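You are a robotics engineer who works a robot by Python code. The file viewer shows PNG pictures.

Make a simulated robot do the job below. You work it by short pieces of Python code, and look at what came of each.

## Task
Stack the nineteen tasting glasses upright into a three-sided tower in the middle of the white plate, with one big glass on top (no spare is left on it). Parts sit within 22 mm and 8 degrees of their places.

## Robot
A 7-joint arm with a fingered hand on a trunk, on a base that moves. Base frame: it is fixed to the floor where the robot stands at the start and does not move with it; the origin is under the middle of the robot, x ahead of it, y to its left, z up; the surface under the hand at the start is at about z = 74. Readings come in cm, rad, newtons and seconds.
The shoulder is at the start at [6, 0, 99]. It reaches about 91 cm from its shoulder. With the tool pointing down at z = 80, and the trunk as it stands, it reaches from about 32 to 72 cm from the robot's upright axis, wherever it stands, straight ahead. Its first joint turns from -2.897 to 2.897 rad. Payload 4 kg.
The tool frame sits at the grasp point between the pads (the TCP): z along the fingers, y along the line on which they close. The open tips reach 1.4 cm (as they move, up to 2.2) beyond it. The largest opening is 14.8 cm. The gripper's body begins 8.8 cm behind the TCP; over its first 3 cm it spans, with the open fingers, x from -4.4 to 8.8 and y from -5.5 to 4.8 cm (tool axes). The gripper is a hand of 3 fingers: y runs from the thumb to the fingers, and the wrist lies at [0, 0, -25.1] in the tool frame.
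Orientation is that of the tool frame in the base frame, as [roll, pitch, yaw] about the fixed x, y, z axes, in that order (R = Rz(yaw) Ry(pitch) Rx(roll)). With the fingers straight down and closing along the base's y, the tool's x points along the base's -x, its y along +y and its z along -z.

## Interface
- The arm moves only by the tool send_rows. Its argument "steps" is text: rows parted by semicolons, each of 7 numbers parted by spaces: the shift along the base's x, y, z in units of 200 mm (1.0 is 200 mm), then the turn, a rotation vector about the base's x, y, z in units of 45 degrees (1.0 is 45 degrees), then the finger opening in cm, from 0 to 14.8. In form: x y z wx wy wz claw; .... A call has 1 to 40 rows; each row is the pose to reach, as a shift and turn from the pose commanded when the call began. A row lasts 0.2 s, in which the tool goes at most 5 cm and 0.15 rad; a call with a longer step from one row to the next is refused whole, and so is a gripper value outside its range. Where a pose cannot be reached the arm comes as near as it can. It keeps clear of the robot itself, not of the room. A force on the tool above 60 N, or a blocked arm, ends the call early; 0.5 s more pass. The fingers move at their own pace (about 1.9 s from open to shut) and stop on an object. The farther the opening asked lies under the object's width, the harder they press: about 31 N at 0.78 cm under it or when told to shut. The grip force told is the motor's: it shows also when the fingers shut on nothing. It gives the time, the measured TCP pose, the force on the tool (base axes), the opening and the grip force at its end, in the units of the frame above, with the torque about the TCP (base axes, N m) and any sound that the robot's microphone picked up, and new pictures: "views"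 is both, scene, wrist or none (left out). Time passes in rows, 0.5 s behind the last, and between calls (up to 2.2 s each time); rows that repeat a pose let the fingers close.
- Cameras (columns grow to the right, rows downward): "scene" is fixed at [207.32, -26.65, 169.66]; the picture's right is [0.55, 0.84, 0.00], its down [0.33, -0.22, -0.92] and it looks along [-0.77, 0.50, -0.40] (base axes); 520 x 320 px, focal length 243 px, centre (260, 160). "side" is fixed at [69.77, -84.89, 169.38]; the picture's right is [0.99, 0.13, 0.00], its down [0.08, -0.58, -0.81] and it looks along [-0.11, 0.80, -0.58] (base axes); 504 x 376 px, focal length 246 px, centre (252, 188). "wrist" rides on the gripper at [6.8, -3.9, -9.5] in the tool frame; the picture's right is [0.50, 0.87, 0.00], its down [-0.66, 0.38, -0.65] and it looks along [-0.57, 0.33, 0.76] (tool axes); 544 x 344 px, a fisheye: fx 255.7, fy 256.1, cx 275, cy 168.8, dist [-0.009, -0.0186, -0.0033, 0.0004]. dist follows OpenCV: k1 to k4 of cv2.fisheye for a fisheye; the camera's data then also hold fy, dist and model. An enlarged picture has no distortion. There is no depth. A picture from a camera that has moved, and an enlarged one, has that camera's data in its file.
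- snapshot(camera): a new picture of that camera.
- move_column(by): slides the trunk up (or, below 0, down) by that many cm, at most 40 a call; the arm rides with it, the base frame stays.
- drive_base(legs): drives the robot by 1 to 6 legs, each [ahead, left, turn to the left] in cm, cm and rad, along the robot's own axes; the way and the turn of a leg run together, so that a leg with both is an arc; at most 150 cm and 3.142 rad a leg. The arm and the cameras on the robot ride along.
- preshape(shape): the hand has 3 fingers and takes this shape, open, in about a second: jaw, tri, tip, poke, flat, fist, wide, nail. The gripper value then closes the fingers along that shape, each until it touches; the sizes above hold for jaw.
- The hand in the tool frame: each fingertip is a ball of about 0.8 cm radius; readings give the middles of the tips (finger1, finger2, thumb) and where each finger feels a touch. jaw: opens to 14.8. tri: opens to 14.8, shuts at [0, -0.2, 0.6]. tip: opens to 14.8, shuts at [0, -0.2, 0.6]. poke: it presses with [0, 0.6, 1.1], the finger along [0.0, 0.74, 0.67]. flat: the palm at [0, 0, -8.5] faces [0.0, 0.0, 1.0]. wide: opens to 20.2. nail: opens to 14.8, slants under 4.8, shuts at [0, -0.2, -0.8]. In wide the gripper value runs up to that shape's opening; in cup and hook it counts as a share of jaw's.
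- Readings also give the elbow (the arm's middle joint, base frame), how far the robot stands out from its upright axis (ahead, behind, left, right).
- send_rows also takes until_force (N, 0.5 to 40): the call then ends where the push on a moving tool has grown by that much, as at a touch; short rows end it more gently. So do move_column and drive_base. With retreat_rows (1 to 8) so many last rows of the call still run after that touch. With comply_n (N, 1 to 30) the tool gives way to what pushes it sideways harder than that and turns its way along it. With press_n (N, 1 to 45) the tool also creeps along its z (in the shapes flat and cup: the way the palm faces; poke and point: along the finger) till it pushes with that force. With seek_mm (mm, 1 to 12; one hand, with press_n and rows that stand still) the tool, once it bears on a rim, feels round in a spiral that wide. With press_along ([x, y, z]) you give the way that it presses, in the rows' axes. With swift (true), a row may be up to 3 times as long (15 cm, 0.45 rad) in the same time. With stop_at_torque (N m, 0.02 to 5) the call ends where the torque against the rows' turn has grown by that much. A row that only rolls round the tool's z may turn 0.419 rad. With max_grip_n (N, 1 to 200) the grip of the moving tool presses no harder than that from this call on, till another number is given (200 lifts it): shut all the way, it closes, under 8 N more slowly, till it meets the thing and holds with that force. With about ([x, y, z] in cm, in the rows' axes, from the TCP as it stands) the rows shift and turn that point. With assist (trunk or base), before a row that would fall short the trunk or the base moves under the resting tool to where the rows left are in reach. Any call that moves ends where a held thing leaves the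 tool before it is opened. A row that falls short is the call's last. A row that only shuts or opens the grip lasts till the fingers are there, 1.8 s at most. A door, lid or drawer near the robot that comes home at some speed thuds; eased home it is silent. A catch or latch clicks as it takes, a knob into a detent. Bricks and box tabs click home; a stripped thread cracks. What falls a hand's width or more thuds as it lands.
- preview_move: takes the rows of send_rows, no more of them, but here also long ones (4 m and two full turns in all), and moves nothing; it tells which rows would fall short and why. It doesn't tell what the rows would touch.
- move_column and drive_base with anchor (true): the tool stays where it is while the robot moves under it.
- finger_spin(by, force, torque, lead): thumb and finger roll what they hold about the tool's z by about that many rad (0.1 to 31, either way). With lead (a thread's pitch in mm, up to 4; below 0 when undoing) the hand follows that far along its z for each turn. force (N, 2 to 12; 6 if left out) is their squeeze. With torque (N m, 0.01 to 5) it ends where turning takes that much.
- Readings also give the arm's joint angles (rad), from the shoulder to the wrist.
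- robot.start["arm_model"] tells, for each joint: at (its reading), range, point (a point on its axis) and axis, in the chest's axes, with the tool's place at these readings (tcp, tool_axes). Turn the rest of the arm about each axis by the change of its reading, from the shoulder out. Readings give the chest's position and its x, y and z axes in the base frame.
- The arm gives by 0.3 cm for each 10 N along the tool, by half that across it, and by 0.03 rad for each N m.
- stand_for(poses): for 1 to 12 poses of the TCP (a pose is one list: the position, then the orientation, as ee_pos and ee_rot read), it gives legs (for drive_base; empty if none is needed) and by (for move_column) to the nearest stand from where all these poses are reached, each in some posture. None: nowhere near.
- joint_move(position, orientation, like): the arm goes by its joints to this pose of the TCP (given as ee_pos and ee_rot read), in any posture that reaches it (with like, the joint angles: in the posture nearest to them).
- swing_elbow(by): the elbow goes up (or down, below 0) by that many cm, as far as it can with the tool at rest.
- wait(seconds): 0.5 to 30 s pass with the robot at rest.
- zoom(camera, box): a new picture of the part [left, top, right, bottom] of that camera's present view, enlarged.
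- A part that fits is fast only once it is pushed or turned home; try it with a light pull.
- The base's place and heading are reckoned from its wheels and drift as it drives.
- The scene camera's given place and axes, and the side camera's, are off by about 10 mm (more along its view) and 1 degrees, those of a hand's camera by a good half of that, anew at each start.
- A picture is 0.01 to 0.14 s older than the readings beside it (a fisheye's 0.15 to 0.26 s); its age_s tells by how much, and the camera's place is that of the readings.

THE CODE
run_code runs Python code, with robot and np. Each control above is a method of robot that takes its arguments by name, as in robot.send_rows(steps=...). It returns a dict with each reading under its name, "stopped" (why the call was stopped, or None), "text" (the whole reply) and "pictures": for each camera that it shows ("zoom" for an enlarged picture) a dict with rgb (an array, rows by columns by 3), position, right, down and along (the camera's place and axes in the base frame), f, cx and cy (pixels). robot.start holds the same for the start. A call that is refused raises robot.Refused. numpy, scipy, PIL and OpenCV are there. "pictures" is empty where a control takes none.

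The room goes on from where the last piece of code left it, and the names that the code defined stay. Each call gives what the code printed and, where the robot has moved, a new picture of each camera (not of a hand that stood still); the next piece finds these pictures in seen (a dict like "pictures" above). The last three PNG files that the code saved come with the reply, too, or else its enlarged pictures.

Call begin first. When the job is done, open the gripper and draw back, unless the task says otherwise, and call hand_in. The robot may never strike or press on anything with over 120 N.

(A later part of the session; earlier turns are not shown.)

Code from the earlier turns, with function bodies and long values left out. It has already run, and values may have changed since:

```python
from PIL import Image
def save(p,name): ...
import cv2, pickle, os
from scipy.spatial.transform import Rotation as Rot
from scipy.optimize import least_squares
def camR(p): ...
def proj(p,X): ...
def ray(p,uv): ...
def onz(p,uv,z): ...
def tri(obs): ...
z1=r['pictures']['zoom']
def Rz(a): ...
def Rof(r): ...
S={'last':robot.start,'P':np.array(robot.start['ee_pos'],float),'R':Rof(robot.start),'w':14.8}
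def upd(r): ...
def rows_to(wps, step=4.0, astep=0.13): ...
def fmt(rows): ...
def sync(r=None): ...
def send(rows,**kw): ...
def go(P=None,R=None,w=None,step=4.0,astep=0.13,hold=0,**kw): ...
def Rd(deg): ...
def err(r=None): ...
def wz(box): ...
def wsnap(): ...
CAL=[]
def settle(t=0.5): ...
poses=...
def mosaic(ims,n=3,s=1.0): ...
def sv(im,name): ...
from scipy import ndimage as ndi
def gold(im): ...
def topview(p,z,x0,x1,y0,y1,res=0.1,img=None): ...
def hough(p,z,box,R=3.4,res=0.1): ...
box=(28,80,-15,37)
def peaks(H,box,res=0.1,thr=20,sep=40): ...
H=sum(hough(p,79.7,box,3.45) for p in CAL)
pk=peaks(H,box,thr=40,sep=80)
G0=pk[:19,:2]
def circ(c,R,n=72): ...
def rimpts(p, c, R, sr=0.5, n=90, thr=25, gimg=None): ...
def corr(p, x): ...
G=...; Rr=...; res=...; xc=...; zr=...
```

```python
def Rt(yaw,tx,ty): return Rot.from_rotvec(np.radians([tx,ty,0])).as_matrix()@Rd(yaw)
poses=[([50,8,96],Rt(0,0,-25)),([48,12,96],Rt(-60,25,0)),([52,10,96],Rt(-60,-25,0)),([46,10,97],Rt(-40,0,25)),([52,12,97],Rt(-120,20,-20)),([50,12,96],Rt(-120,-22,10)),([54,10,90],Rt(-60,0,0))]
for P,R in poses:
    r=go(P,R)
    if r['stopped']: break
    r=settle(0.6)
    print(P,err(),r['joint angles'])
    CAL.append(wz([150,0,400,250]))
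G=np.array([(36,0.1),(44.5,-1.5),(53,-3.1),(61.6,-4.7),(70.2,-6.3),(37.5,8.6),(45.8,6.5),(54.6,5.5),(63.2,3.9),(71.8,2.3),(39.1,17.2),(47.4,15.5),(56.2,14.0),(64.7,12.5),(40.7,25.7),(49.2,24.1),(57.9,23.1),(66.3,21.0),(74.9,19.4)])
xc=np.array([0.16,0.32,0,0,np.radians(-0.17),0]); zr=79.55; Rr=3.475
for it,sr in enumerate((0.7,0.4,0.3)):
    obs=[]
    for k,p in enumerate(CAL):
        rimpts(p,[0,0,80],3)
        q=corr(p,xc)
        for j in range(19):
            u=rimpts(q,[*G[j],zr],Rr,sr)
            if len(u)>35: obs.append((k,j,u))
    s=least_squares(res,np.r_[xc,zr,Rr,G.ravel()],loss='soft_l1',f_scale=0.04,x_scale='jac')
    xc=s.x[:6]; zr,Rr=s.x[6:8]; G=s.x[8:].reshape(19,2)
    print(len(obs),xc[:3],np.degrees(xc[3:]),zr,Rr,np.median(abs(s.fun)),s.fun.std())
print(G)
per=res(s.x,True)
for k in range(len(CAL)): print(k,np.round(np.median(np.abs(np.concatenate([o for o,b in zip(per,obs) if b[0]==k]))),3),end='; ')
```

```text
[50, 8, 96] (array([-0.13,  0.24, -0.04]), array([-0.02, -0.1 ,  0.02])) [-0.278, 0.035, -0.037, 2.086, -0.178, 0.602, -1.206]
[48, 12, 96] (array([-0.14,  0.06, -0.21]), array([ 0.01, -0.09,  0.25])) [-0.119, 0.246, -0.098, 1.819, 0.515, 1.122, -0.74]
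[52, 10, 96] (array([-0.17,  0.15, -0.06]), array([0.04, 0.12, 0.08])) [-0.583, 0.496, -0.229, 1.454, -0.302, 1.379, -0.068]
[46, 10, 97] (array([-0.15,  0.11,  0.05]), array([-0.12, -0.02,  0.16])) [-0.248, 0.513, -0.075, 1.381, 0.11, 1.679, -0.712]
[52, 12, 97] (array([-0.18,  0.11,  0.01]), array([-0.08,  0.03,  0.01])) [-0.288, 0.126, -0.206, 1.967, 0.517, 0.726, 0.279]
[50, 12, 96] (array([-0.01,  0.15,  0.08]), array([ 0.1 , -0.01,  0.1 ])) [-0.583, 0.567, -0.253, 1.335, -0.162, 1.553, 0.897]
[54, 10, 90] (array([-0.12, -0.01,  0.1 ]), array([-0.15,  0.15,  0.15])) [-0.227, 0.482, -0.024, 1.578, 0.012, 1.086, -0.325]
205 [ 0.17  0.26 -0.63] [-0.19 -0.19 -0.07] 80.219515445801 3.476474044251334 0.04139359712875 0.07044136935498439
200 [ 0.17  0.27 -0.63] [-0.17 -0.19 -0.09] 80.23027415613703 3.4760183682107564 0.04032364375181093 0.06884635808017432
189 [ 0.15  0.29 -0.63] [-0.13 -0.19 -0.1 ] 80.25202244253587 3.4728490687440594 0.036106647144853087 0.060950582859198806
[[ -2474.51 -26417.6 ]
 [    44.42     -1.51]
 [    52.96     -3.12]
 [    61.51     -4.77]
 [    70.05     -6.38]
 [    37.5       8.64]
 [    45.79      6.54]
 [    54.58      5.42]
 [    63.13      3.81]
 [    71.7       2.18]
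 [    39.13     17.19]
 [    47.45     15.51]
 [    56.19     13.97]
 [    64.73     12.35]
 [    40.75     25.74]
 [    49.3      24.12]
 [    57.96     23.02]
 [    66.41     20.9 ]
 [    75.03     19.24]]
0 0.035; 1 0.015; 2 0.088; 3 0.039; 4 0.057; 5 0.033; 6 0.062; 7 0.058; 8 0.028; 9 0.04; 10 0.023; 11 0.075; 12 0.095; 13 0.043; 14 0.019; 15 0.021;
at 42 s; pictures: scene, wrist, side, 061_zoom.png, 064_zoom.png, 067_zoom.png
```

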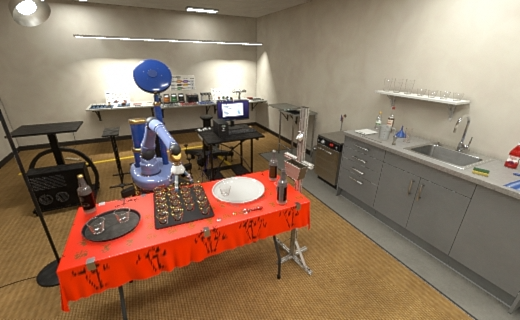

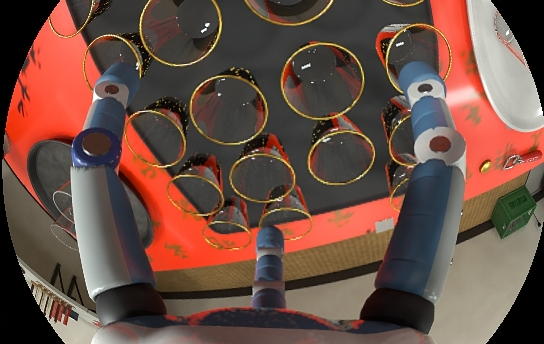

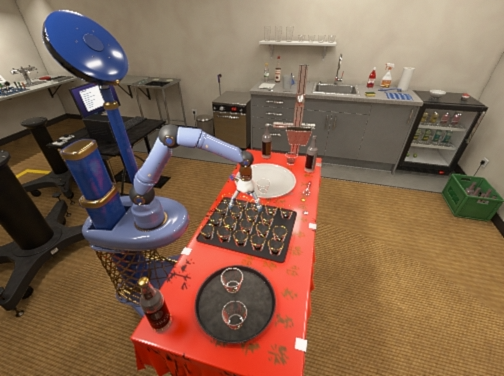

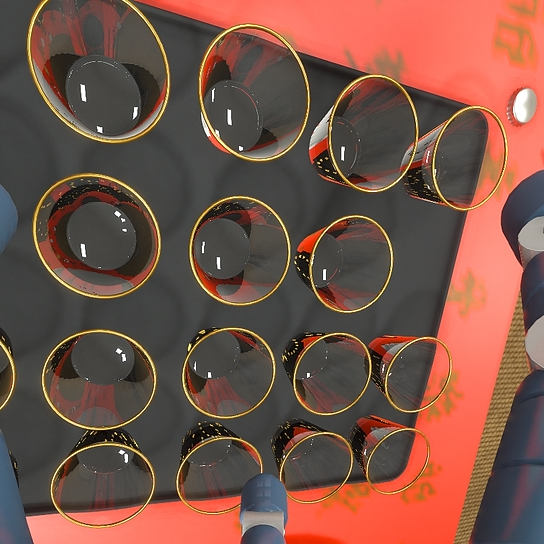

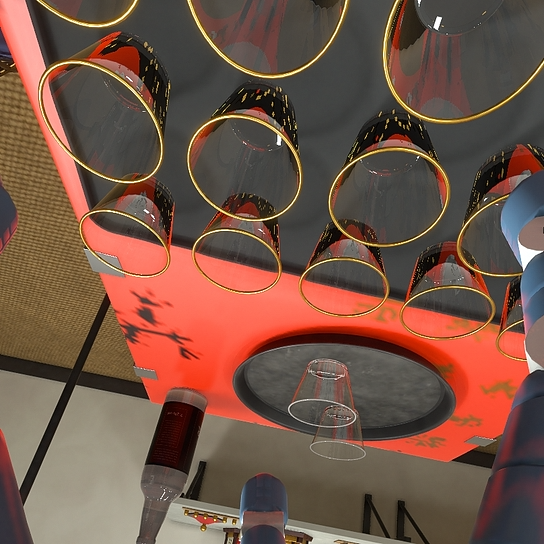

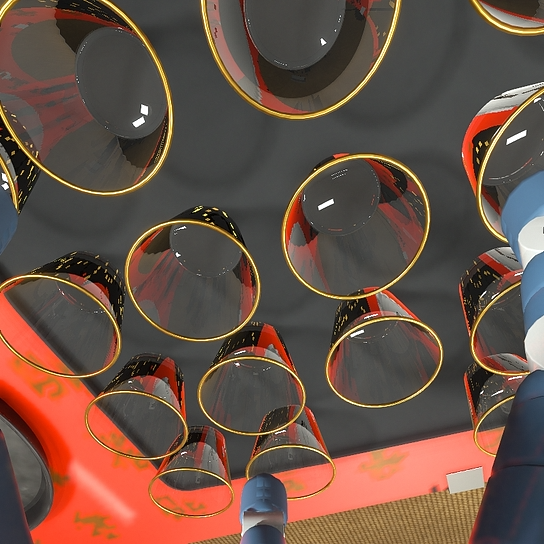

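```python
G[0]=(35.9,0.1)
cmds=[(np.array(P,float),Rd(a)) for P,a in [([45,8,98],0),([52,6,96],0),([55,14,96],-50),([53,16,97],-100),([50,14,96],-150),([48,10,96],-195),([45,4,95],-110),([44,12,94],-60),([50,4,96],50)]]+[(np.array(P,float),R) for P,R in poses]
qs=[corr(p,xc) for p in CAL]
obs=[]
for k,q in enumerate(qs):
    for j in range(19):
        u=rimpts(q,[*G[j],zr],Rr,0.4)
        if len(u)>35: obs.append((k,j,u))
print(sum(1 for o in obs if o[1]==0))
def moved(q,d):
    # shift the whole hand: d[:3] at TCP, d[3:] rotvec (base axes)
    q=dict(q); D=Rot.from_rotvec(d[3:]).as_matrix()
    q['position']=q['ee']+d[:3]+D@(q['position']-q['ee'])
    for k in ('right','down','along'): q[k]=D@q[k]
    return q
for k,q in enumerate(qs):
    ob=[o for o in obs if o[0]==k]
    def f(d):
        qq=moved(q,d); o=[]
        for _,j,u in ob:
            W=onz(qq,u,zr); dd=np.linalg.norm(W-qq['position'],axis=1)
            o.append((np.linalg.norm(W[:,:2]-G[j],axis=1)-Rr)*(30/dd)**2)
        return np.concatenate(o)
    s=least_squares(f,np.zeros(6),loss='soft_l1',f_scale=0.03,x_scale='jac')
    em=q['ee']-cmds[k][0]; er=np.degrees(Rot.from_matrix(q['eR']@cmds[k][1].T).as_rotvec())
    print(k,'vis-meas',s.x[:3],np.degrees(s.x[3:]),'| vis-cmd',s.x[:3]+em,np.degrees(s.x[3:])+er,round(np.median(abs(s.fun)),3))
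```

```text
0
0 vis-meas [-0.05 -0.09 -0.09] [ 0.12 -0.14  0.03] | vis-cmd [-0.01  0.02 -0.12] [ 0.09 -0.14 -0.  ] 0.011
1 vis-meas [-0.03 -0.02 -0.02] [-0.   -0.08  0.02] | vis-cmd [ 0.04  0.14 -0.16] [ 0.03 -0.13  0.11] 0.011
2 vis-meas [-0.23  0.13  0.02] [ 0.03 -0.17  0.01] | vis-cmd [-0.22  0.32 -0.07] [-0.02 -0.02  0.19] 0.011
3 vis-meas [0.04 0.01 0.06] [-0.03 -0.04  0.03] | vis-cmd [-0.06  0.18  0.03] [ 0.04  0.04 -0.1 ] 0.011
4 vis-meas [0.09 0.01 0.15] [-0.14  0.04  0.07] | vis-cmd [0.11 0.08 0.14] [-0.23  0.12  0.32] 0.012
5 vis-meas [0.01 0.09 0.02] [-0.21  0.17 -0.03] | vis-cmd [ 0.05  0.09 -0.  ] [0.   0.17 0.3 ] 0.012
6 vis-meas [-0.01  0.07 -0.07] [-0.04  0.01  0.07] | vis-cmd [-0.17  0.24 -0.11] [ 0.04 -0.11  0.43] 0.012
7 vis-meas [0.01 0.06 0.03] [ 0.04 -0.04  0.08] | vis-cmd [0.16 0.21 0.03] [-0.06  0.13  0.17] 0.011
8 vis-meas [-0.01 -0.1   0.04] [ 0.06 -0.01 -0.06] | vis-cmd [-0.2   0.08  0.13] [-0.16 -0.09 -0.06] 0.01
9 vis-meas [ 0.04  0.   -0.01] [ 0.12 -0.08  0.01] | vis-cmd [-0.09  0.24 -0.05] [ 0.1  -0.17  0.03] 0.013
10 vis-meas [-0.1   0.01 -0.05] [ 0.   -0.22 -0.05] | vis-cmd [-0.24  0.07 -0.26] [ 0.01 -0.31  0.21] 0.012
11 vis-meas [ 0.04 -0.02  0.05] [-0.06 -0.08  0.05] | vis-cmd [-0.13  0.13 -0.01] [-0.02  0.04  0.13] 0.009
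12 vis-meas [ 0.08  0.15 -0.03] [ 0.01 -0.07  0.04] | vis-cmd [-0.07  0.26  0.02] [-0.11 -0.09  0.2 ] 0.011
13 vis-meas [-0.1   0.04 -0.05] [-0.1  -0.07 -0.07] | vis-cmd [-0.28  0.15 -0.04] [-0.18 -0.04 -0.06] 0.011
14 vis-meas [-0.02  0.05 -0.  ] [-0.15  0.01  0.16] | vis-cmd [-0.03  0.2   0.08] [-0.05 -0.01  0.26] 0.014
15 vis-meas [ 0.02 -0.01 -0.06] [-0.09 -0.08  0.08] | vis-cmd [-0.1  -0.02  0.04] [-0.25  0.07  0.23] 0.014
at 42 s; pictures: none, as the robot has not moved
```

```python
def fitrim(qs,c,R=None,z=None,srs=(0.7,0.35),minn=20,freez=False,thr=25):
    R=R or Rr; c=np.array(c,float); n=0; rs=9
    for sr in srs:
        ob=[(q,rimpts(q,c,R,sr,thr=thr)) for q in qs]; ob=[o for o in ob if len(o[1])>=minn]
        if not ob: return None
        def f(v):
            return np.concatenate([np.linalg.norm(onz(q,u,v[2] if freez else c[2])[:,:2]-v[:2],axis=1)-R for q,u in ob])
        s=least_squares(f,c if freez else c[:2],loss='cauchy',f_scale=0.04)
        c[:len(s.x)]=s.x; n=int((abs(s.fun)<0.1).sum()); rs=np.median(abs(s.fun))
    return c,n,rs
o=fitrim(qs,[35.1,-0.6,zr]); print(o); G[0]=o[0][:2]
r=go([52,-8,104],Rd(-90),7.7,hold=6); r=settle(); print(r['text'])
def zoomat(cam,X,half):
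    p=robot.start['pictures'][cam]; u=proj(p,X)[0]; H,W=p['rgb'].shape[:2]; hh=half*H/W
    return robot.zoom(camera=cam,box=[int(round(v)) for v in (u[0]-half,u[1]-hh,u[0]+half,u[1]+hh)])['pictures']['zoom']
a=zoomat('side',[52,-8,109],42); b=zoomat('scene',[52,-8,109],43)
save(a,'a.png'); save(b,'b.png')
p=wz([130,20,420,310]); save(p,'c.png')
```

```text
(array([35.37, -0.93, 80.25]), 242, np.float64(0.04450270595000316))
time: 45.1
ee_pos: [51.82, -7.83, 103.91]
ee_rot: [3.14, 0.004, 1.575]
force: [0.8, 0.1, 1.0]
mean force: [0.2, 0.16, 0.24]
wrist_torque: [-0.01, 0.05, 0.02]
width: 7.72
gripper_force: 0.2
shape: jaw
fingertips: [[4.03, 2.21, 0.61], [-4.0, 2.34, 0.64], [0.07, -4.63, 0.54]]
joint angles: [0.016, 0.323, -0.202, 1.391, 0.061, 1.433, -0.22]
elbow: [19.98, -1.0, 129.97]
trunk travel left (down, up): [-42.5, 16.5]
robot x, y, heading: [-0.31, 0.17, -0.001]
stands out: [56.7, 28.5, 32.4, 26.1]
chest position: [0.02, 0.03, 98.99]
chest axes: [[1.0, 0.0, -0.0001], [0.0, 1.0, 0.0], [0.0001, 0.0, 1.0]]
at 45 s; pictures: scene, wrist, side, a.png, b.png, c.png
```

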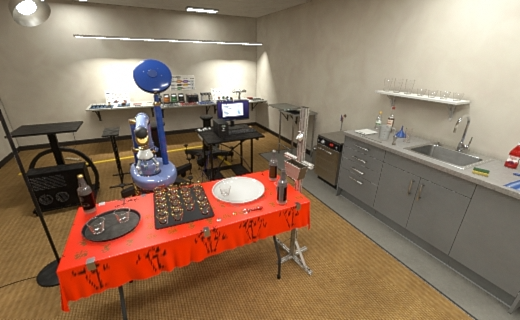

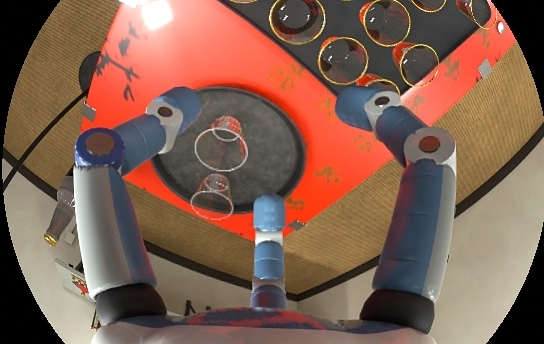

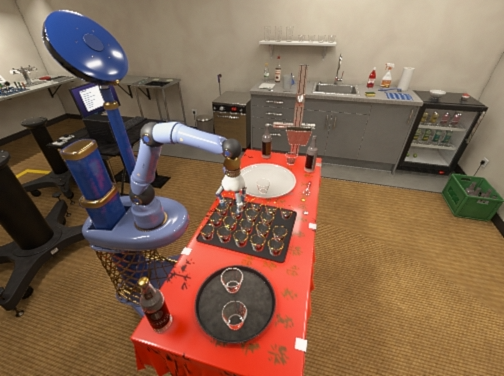

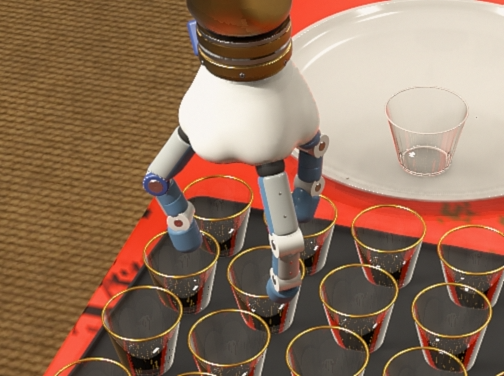

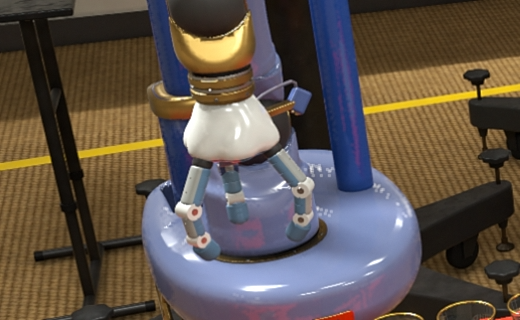

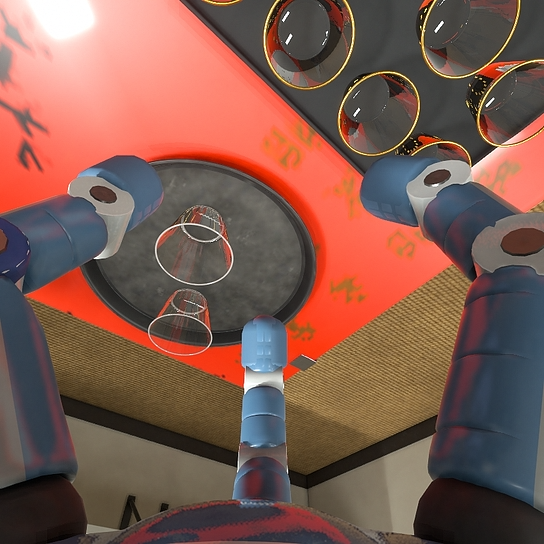

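```python
side=robot.start['pictures']['side']
Pv=np.array([50,-18,112.]); v=Pv+[0,0,4]-side['position']; v/=np.linalg.norm(v)
tz=np.array([0,0,-1.])-v*(-v[2]); tz/=np.linalg.norm(tz)
tx=v; ty=np.cross(tz,tx); Rv=np.c_[tx,ty,tz]
r=go(Pv,Rv,7.7); r=settle(); print(r['text'])
ims=[]
def prof():
    r=S['last']; C=np.array(r['ee_pos'])+Rof(r)@[0,0,-4]
    p=zoomat('side',C,42); im=p['rgb'].copy()
    for t in r['fingertips']:
        u=proj(p,np.array(r['ee_pos'])+Rof(r)@t)[0]; cv2.circle(im,(int(u[0]),int(u[1])),2,(0,255,0),-1)
    print(r['shape'],r['width'],r['fingertips']); return im
ims.append(prof())
for sh in ('tri','tip','nail'):
    upd(robot.preshape(shape=sh)); go(None,None,7.7,hold=6); settle(); ims.append(prof())
sv(mosaic(ims,2,1.4),'a.png')
```

```text
time: 47.3
ee_pos: [49.92, -17.62, 112.24]
ee_rot: [-3.136, 0.651, 1.866]
force: [-0.4, -0.6, -0.3]
mean force: [0.05, 0.13, 0.2]
wrist_torque: [0.0, -0.03, -0.03]
width: 7.73
gripper_force: 0.1
shape: jaw
fingertips: [[4.03, 2.21, 0.61], [-4.0, 2.34, 0.64], [0.07, -4.63, 0.54]]
joint angles: [-0.133, 0.108, -0.234, 1.576, -0.606, 1.25, -0.257]
elbow: [12.98, 0.19, 131.82]
trunk travel left (down, up): [-42.5, 16.5]
robot x, y, heading: [-0.31, 0.17, -0.001]
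stands out: [55.1, 28.5, 32.4, 26.1]
chest position: [0.01, 0.04, 98.99]
chest axes: [[1.0, 0.0, 0.0], [0.0, 1.0, -0.0001], [0.0, 0.0001, 1.0]]
jaw 7.73 [[4.03, 2.21, 0.61], [-4.0, 2.34, 0.64], [0.07, -4.63, 0.54]]
tri 7.66 [[3.99, 2.31, 0.54], [-4.03, 2.32, 0.62], [0.06, -4.7, 0.62]]
tip 7.63 [[4.03, 2.3, 0.57], [-3.97, 2.29, 0.57], [-0.03, -4.64, 0.57]]
nail 7.61 [[4.02, 2.35, 0.62], [-4.02, 2.28, 0.59], [-0.11, -4.66, 0.51]]
at 61 s; pictures: scene, wrist, side, a.png
```

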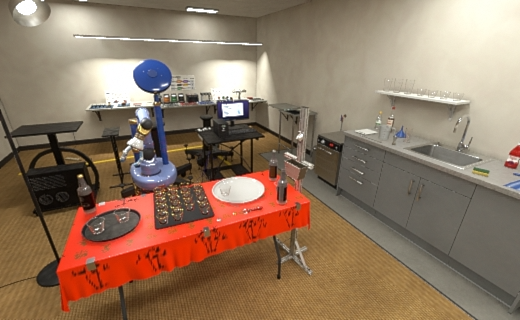

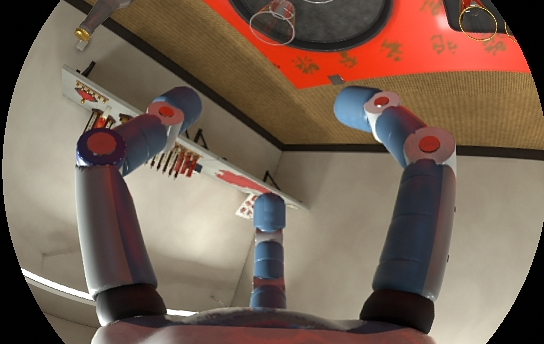

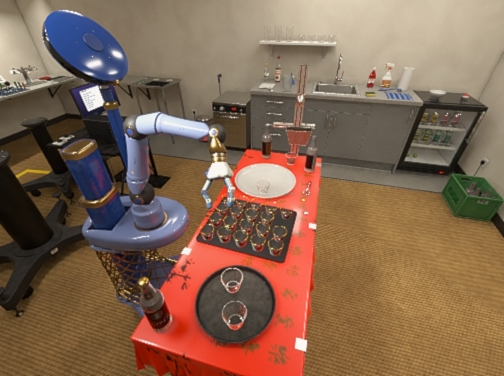

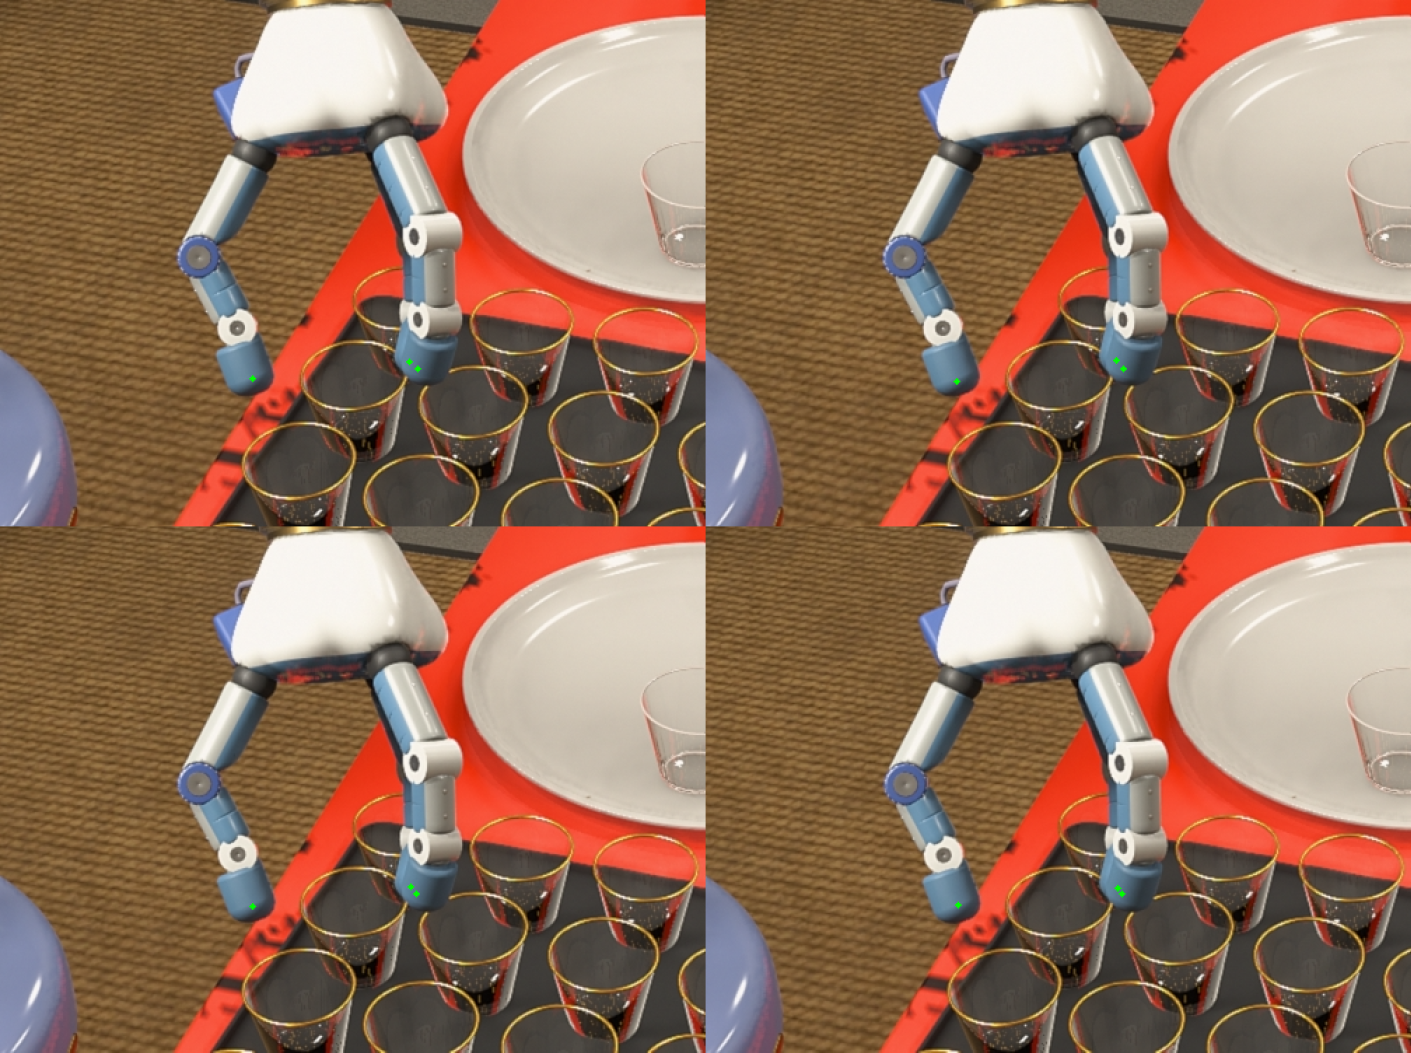

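```python
upd(robot.preshape(shape='jaw')); S['w']=14.8
def look(box=(150,0,400,250)): return corr(wz(box),xc)
TR=[]
for P,a in [([50,-14,100],-120),([44,-22,100],-60)]:
    r=go(P,Rd(a),14.8); settle(0.6); TR.append(look((170,0,380,210)))
r=go([42,8,102],Rd(-200)); settle(0.6); E1=look((130,20,420,310)); E2=corr(wsnap(),xc)
sv(mosaic([p['rgb'] for p in TR],2,1.3),'a.png'); save(E1,'b.png')
```

```text
at 72 s; pictures: scene, wrist, side, a.png, b.png
```

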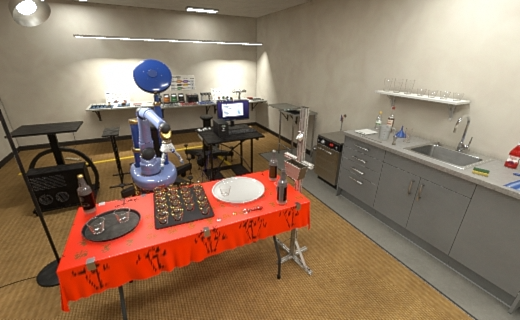

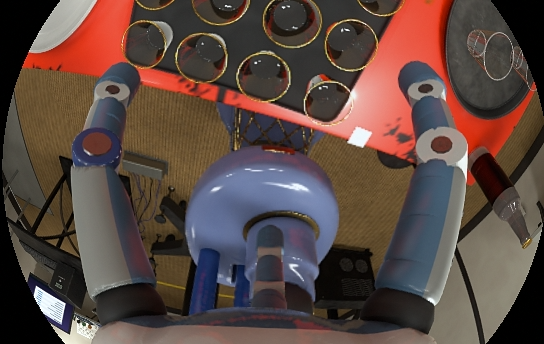

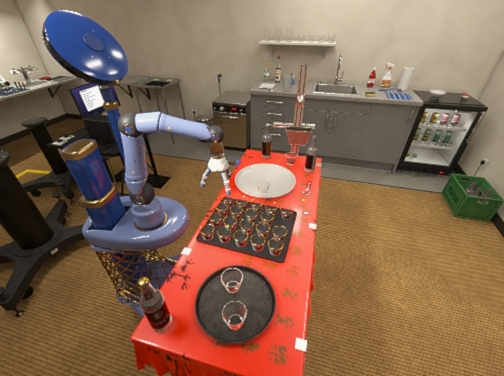

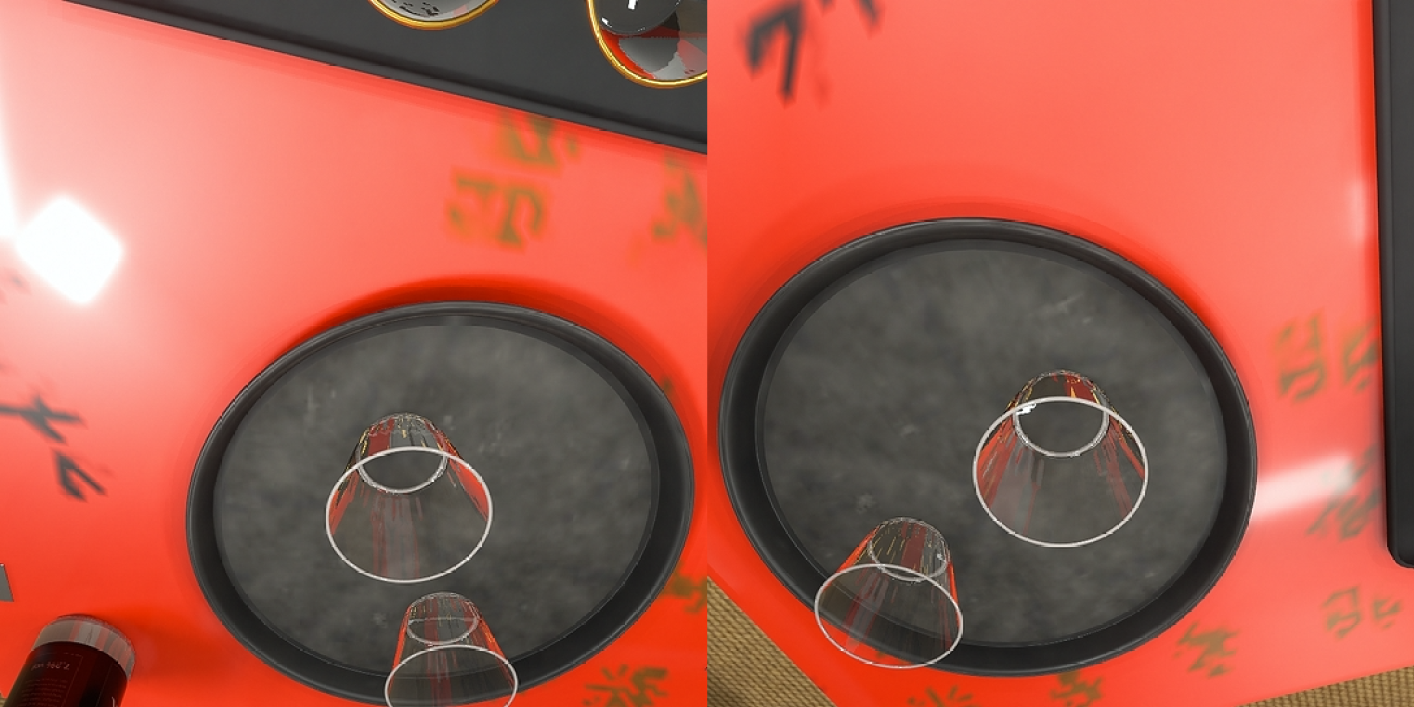

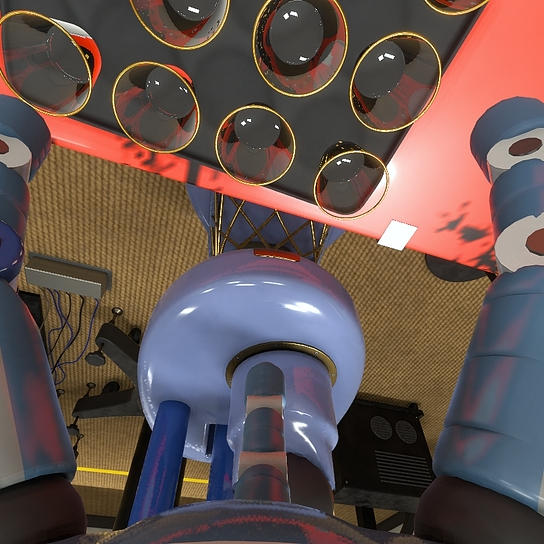

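```python
def circfit(obs,c0,R0):
    def f(v): return np.concatenate([np.linalg.norm(onz(q,u,v[2])[:,:2]-v[:2],axis=1)-v[3] for q,u in obs])
    s=least_squares(f,[*c0,R0],loss='soft_l1',f_scale=0.05); return s.x,np.median(abs(s.fun))
def m2(u,k): return (np.array(u,float)-[707*k,0]+0.5)/1.3-0.5
print('tray1',circfit([(TR[0],m2([(326,519),(492,510),(412,448),(406,582)],0)),(TR[1],m2([(974,470),(1147,470),(1060,398),(1060,546)],1))],[52,-28,81],4))
print('tray2',circfit([(TR[0],m2([(386,692),(517,686),(450,644)],0)),(TR[1],m2([(816,608),(963,622),(880,564),(900,667)],1))],[52,-40,81],4))
print('edge',onz(E1,[(55,144),(200,187),(375,240),(495,274)],74))
for z in (72,75,78): print('platform',onz(E1,[(277,249),(139,370),(366,350)],z))
print(tri([(E1,(277,255)),(z1,(266,175))]))
r=go([50,30,102],Rd(-80)); r=go([50,36,102],Rd(30)); settle(0.6); PL=[look((150,0,400,250))]
r=go([44,46,102],Rd(-20)); settle(0.6); PL.append(look((150,0,400,250)))
sv(mosaic([p['rgb'] for p in PL],2,1.3),'a.png')
```

```text
tray1 (array([ 53.23, -26.77,  81.25,   4.36]), np.float64(0.02275774424389665))
tray2 (array([ 51.13, -19.69, 110.01,  13.87]), np.float64(0.004031967314992002))
edge [[ 31.62  29.3   74.  ]
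 [ 29.45  14.    74.  ]
 [ 26.13  -8.35  74.  ]
 [ 23.75 -26.68  74.  ]]
platform [[ 21.03   3.39  72.  ]
 [-11.47  23.73  72.  ]
 [  2.17 -16.35  72.  ]]
platform [[ 23.18   3.83  75.  ]
 [ -6.88  22.64  75.  ]
 [  5.73 -14.43  75.  ]]
platform [[ 25.33   4.27  78.  ]
 [ -2.3   21.55  78.  ]
 [  9.29 -12.51  78.  ]]
[23.75  4.16 78.05]
at 82 s; pictures: scene, wrist, side, a.png
```

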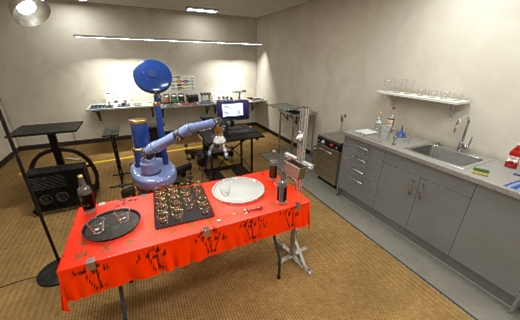

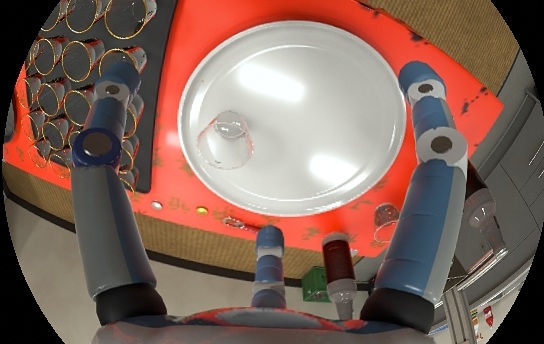

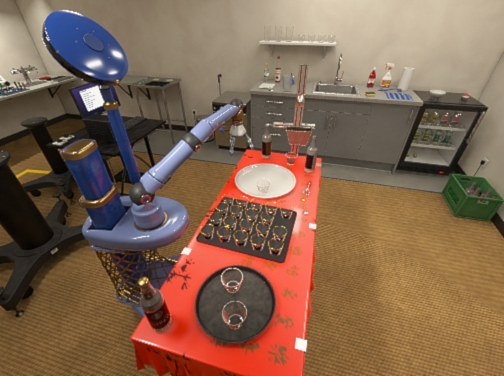

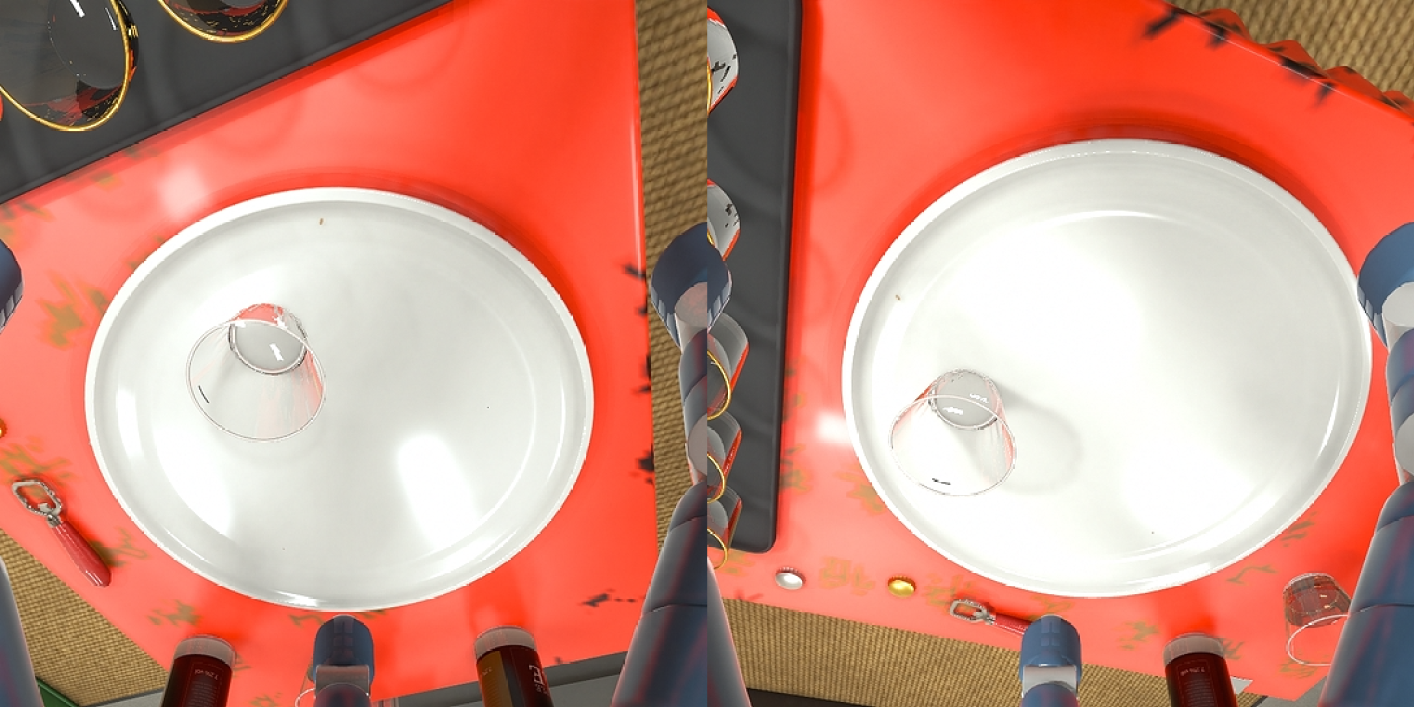

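```python
def plate_pts(p,c,R,sr=2.0,n=180):
    f=cv2.GaussianBlur(p['rgb'].astype(np.float32),(0,0),0.7); red=f[...,0]-f[...,2]; lum=f[...,2]
    a=np.arange(n)*2*np.pi/n; ds=np.linspace(-sr,sr,201)
    W=np.stack([c[0]+(R+ds[None])*np.cos(a)[:,None],c[1]+(R+ds[None])*np.sin(a)[:,None],np.full((n,len(ds)),c[2])],-1)
    uv=proj(p,W.reshape(-1,3)).reshape(n,len(ds),2); h,w=red.shape; out=[]
    ok=((W[:,0]-p['position'])@camR(p)[2])>1
    for i in range(n):
        u=uv[i]
        if not ok[i] or u[:,0].min()<1 or u[:,1].min()<1 or u[:,0].max()>w-2 or u[:,1].max()>h-2: continue
        v=ndi.map_coordinates(red,[u[:,1],u[:,0]],order=1); l=ndi.map_coordinates(lum,[u[:,1],u[:,0]],order=1)
        if v[0]>25 or v[-1]<100 or l[0]<130: continue
        k=np.argmax(v>65)
        out.append(u[k])
    return np.array(out).reshape(-1,2)
c=np.array([61.5,53,76.]);R=20.5
for sr in (3,1.0):
    ob=[(p,plate_pts(p,c,R,sr)) for p in PL]; x,rs=circfit(ob,c,R); c,R=x[:3],x[3]; print(x,rs,[len(o[1]) for o in ob])
PC=c.copy(); PR=R
print('big',circfit([(PL[0],m2([(187,378),(325,385),(256,319),(258,440)],0)),(PL[1],m2([(891,440),(1016,452),(955,394),(955,495)],1))],[62,42,81],4.3))
print('big inner floor',circfit([(PL[0],m2([(229,338),(307,342),(268,374)],0)),(PL[1],m2([(931,398),(1000,402),(965,431)],1))],[62,42,75.5],2.7))
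print('speck',tri([(PL[0],m2((321,221),0)),(PL[1],m2((898,297),1))]),tri([(PL[0],m2((488,407),0)),(PL[0],m2((488,407),0)+1e-3),(PL[1],m2((1153,533),1))]))
print('speck2',tri([(PL[0],m2((284,548),0)),(PL[1],m2((1153,533),1))]))
sv(mosaic([topview(p,74.7,35,90,25,80)[::-1,::-1] for p in PL],2,1.3),'a.png')
```

```text
[60.43 52.88 76.23 20.34] 0.02840983812637532 [173, 154]
[60.44 52.89 76.21 20.34] 0.030942157437806372 [173, 164]
big (array([60.  , 41.72, 80.9 ,  4.44]), np.float64(0.02707160414818155))
big inner floor (array([60.  , 41.66, 74.56,  2.81]), np.float64(0.039456830291513034))
speck [52.16 36.64 75.07] [47.72 45.54 94.52]
speck2 [71.87 60.84 74.33]
at 82 s; pictures: a.png
```

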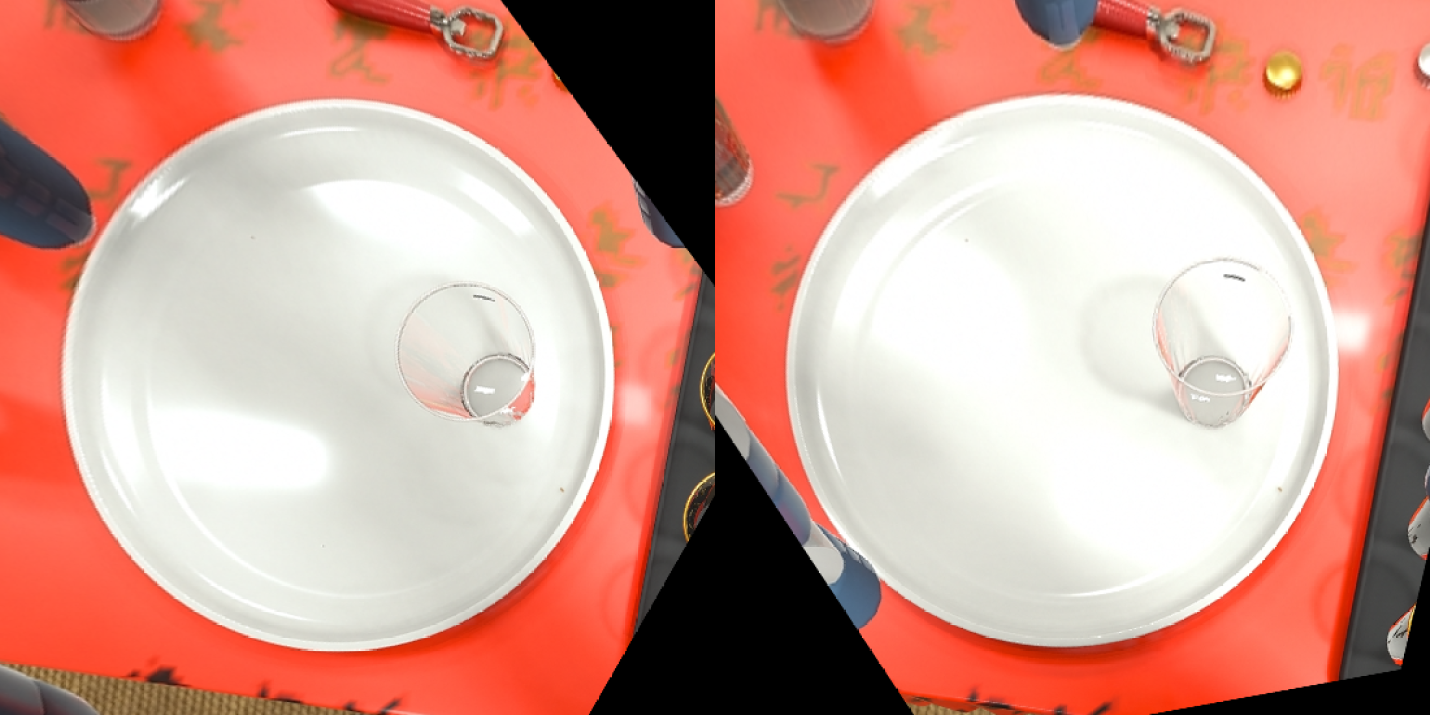

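```python
def lookat(X,half):
    p=corr(wsnap(),xc); u=proj(p,X)[0]
    cx=np.clip(u[0],half,544-half); cy=np.clip(u[1],half,344-half)
    return look((cx-half,cy-half,cx+half,cy+half))
a=lookat([60,41.7,78.5],45); save(a,'a.png')
b=zoomat('side',[60,41.7,78],42); c=zoomat('side',[53,-32,78],42); d=zoomat('scene',[60,41.7,78],43); e=zoomat('scene',[53,-32,78],43)
sv(mosaic([b['rgb'],c['rgb'],d['rgb'],e['rgb']],2,1.4),'b.png')
```

```text
at 82 s; pictures: a.png, b.png
```

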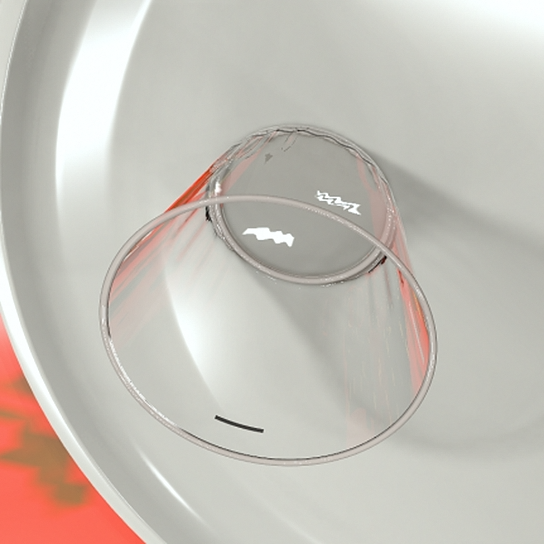

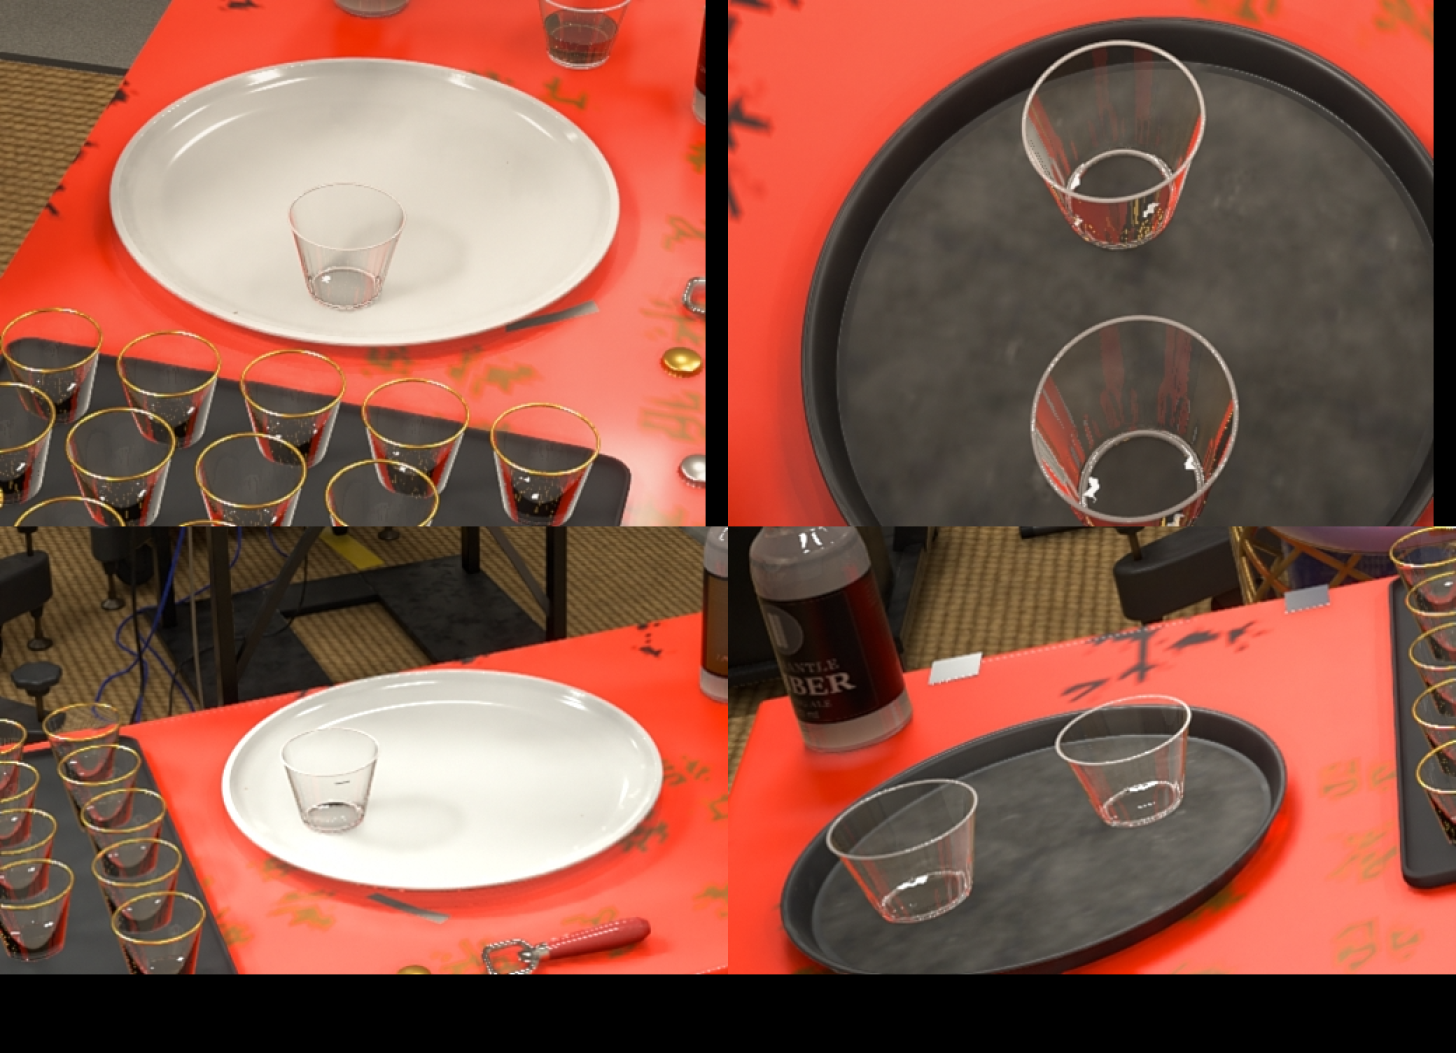

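```python
go([45,8,102],Rd(-40)); settle()
r=upd(robot.drive_base(legs=[[0,0,-0.14],[-0.5,32,0]])); print(r['text']); sync()
r=settle(); sync(); print(r['text'])
```

```text
time: 88.6
ee_pos: [49.52, 33.95, 101.89]
ee_rot: [-3.136, -0.005, 2.312]
force: [-0.7, -0.5, 0.4]
wrist_torque: [0.05, 0.01, 0.03]
width: 14.75
gripper_force: 0.0
shape: jaw
fingertips: [[7.13, 4.14, 0.54], [-7.05, 4.12, 0.58], [0.03, -8.22, 0.62]]
joint angles: [0.108, 0.129, 0.349, 1.712, -0.047, 1.314, -0.627]
elbow: [17.44, 30.3, 131.99]
trunk travel left (down, up): [-42.5, 16.5]
robot x, y, heading: [3.65, 32.16, -0.138]
stands out: [54.0, 29.4, 32.3, 28.1]
chest position: [3.76, 32.16, 98.84]
chest axes: [[0.9906, -0.1369, -0.0001], [0.1369, 0.9906, 0.0005], [0.0001, -0.0005, 1.0]]
time: 89.1
ee_pos: [49.51, 34.0, 101.89]
ee_rot: [-3.136, -0.003, 2.312]
force: [-0.3, 0.1, -0.4]
mean force: [-0.17, 0.3, 0.0]
wrist_torque: [0.0, 0.01, 0.0]
width: 14.75
gripper_force: 0.0
shape: jaw
fingertips: [[7.13, 4.14, 0.54], [-7.05, 4.12, 0.58], [0.03, -8.22, 0.62]]
joint angles: [0.108, 0.129, 0.349, 1.712, -0.045, 1.314, -0.627]
elbow: [17.72, 30.72, 131.54]
trunk travel left (down, up): [-42.5, 16.5]
robot x, y, heading: [3.65, 32.15, -0.138]
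stands out: [54.0, 29.4, 32.4, 28.1]
chest position: [3.76, 32.2, 98.84]
chest axes: [[0.9906, -0.1368, 0.0], [0.1368, 0.9906, -0.0001], [0.0001, 0.0001, 1.0]]
at 89 s; pictures: scene, wrist, side
```

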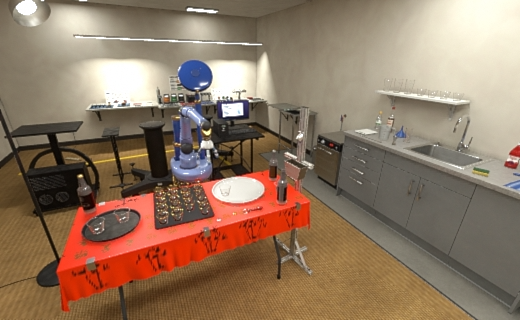

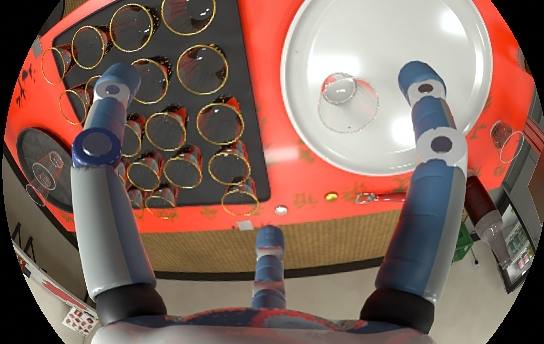

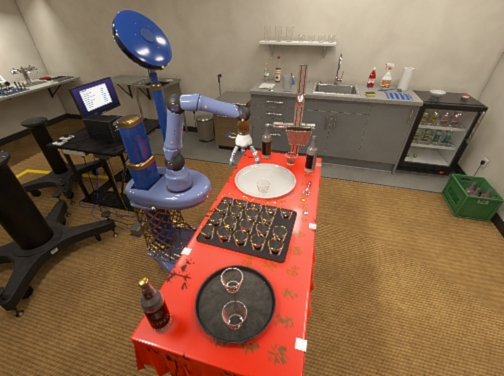

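```python
def rigid(A,B):
    a,b=A.mean(0),B.mean(0); H=(A-a).T@(B-b); th=np.arctan2(H[0,1]-H[1,0],H[0,0]+H[1,1])
    Q=np.array([[np.cos(th),-np.sin(th)],[np.sin(th),np.cos(th)]]); return Q,b-Q@a,th
V=[]
for P,a in [([52,24,98],-100),([50,14,98],-40),([56,40,98],20),([52,50,100],-40),([60,54,100],-110),([56,50,100],-190)]:
    r=go(P,Rd(a)); settle(0.6); V.append(look()); print(err(),r['joint angles'])
A=[];B=[]
for j in range(19):
    o=fitrim(V[:2],[*G[j],zr],srs=(1.0,0.5,0.3))
    if o is not None and o[1]>50: A.append(G[j]);B.append(o[0][:2])
A=np.array(A);B=np.array(B); Q,t,th=rigid(A,B); print(len(A),t,np.degrees(th),np.abs(A@Q.T+t-B).max(),(B-A).mean(0))
G=G@Q.T+t; print('plate by map',Q@PC[:2]+t)
c=np.array([*(Q@PC[:2]+t),76.2]);R=20.34
for sr in (1.5,1.0):
    ob=[(p,plate_pts(p,c,R,sr)) for p in V[2:]]; x,rs=circfit(ob,c,R); c,R=x[:3],x[3]; print(x,rs,[len(o[1]) for o in ob])
PC=c.copy()
sv(mosaic([p['rgb'] for p in V[2:]],2,1.3),'a.png')
sv(mosaic([topview(p,74.5,PC[0]-22,PC[0]+22,PC[1]-22,PC[1]+22)[::-1,::-1] for p in V[2:]],2,1.5),'b.png')
```

```text
(array([ 0.12, -0.02,  0.14]), array([0.13, 0.07, 0.04])) [0.175, 0.232, 0.166, 1.691, -0.037, 1.223, 0.04]
(array([-0.1 , -0.1 ,  0.09]), array([-0.  ,  0.23, -0.2 ])) [0.438, 0.258, 0.204, 1.66, -0.054, 1.232, -1.23]
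(array([-0.12, -0.06,  0.14]), array([ 0.09, -0.15, -0.2 ])) [0.059, 0.384, 0.515, 1.527, -0.194, 1.281, -1.578]
(array([-0.03, -0.04,  0.12]), array([ 0.01,  0.07, -0.2 ])) [-0.255, 0.339, 0.396, 1.506, -0.131, 1.325, -0.34]
(array([-0.03,  0.05,  0.1 ]), array([-0.13,  0.14,  0.24])) [-0.482, 0.632, 0.157, 1.021, -0.093, 1.499, 0.826]
(array([-0.09, -0.06,  0.05]), array([ 0.11,  0.1 , -0.26])) [-0.599, 0.433, -0.113, 1.342, 0.052, 1.37, 2.1]
16 [-0.01  0.28] -0.062495544507683645 0.11060538234353601 [-0.    0.22]
plate by map [60.48 53.1 ]
[60.32 52.91 76.37 20.18] 0.0585393670052774 [137, 105, 49, 40]
[60.32 52.91 76.37 20.18] 0.0546676889019011 [147, 105, 49, 45]
at 106 s; pictures: scene, wrist, side, a.png, b.png
```

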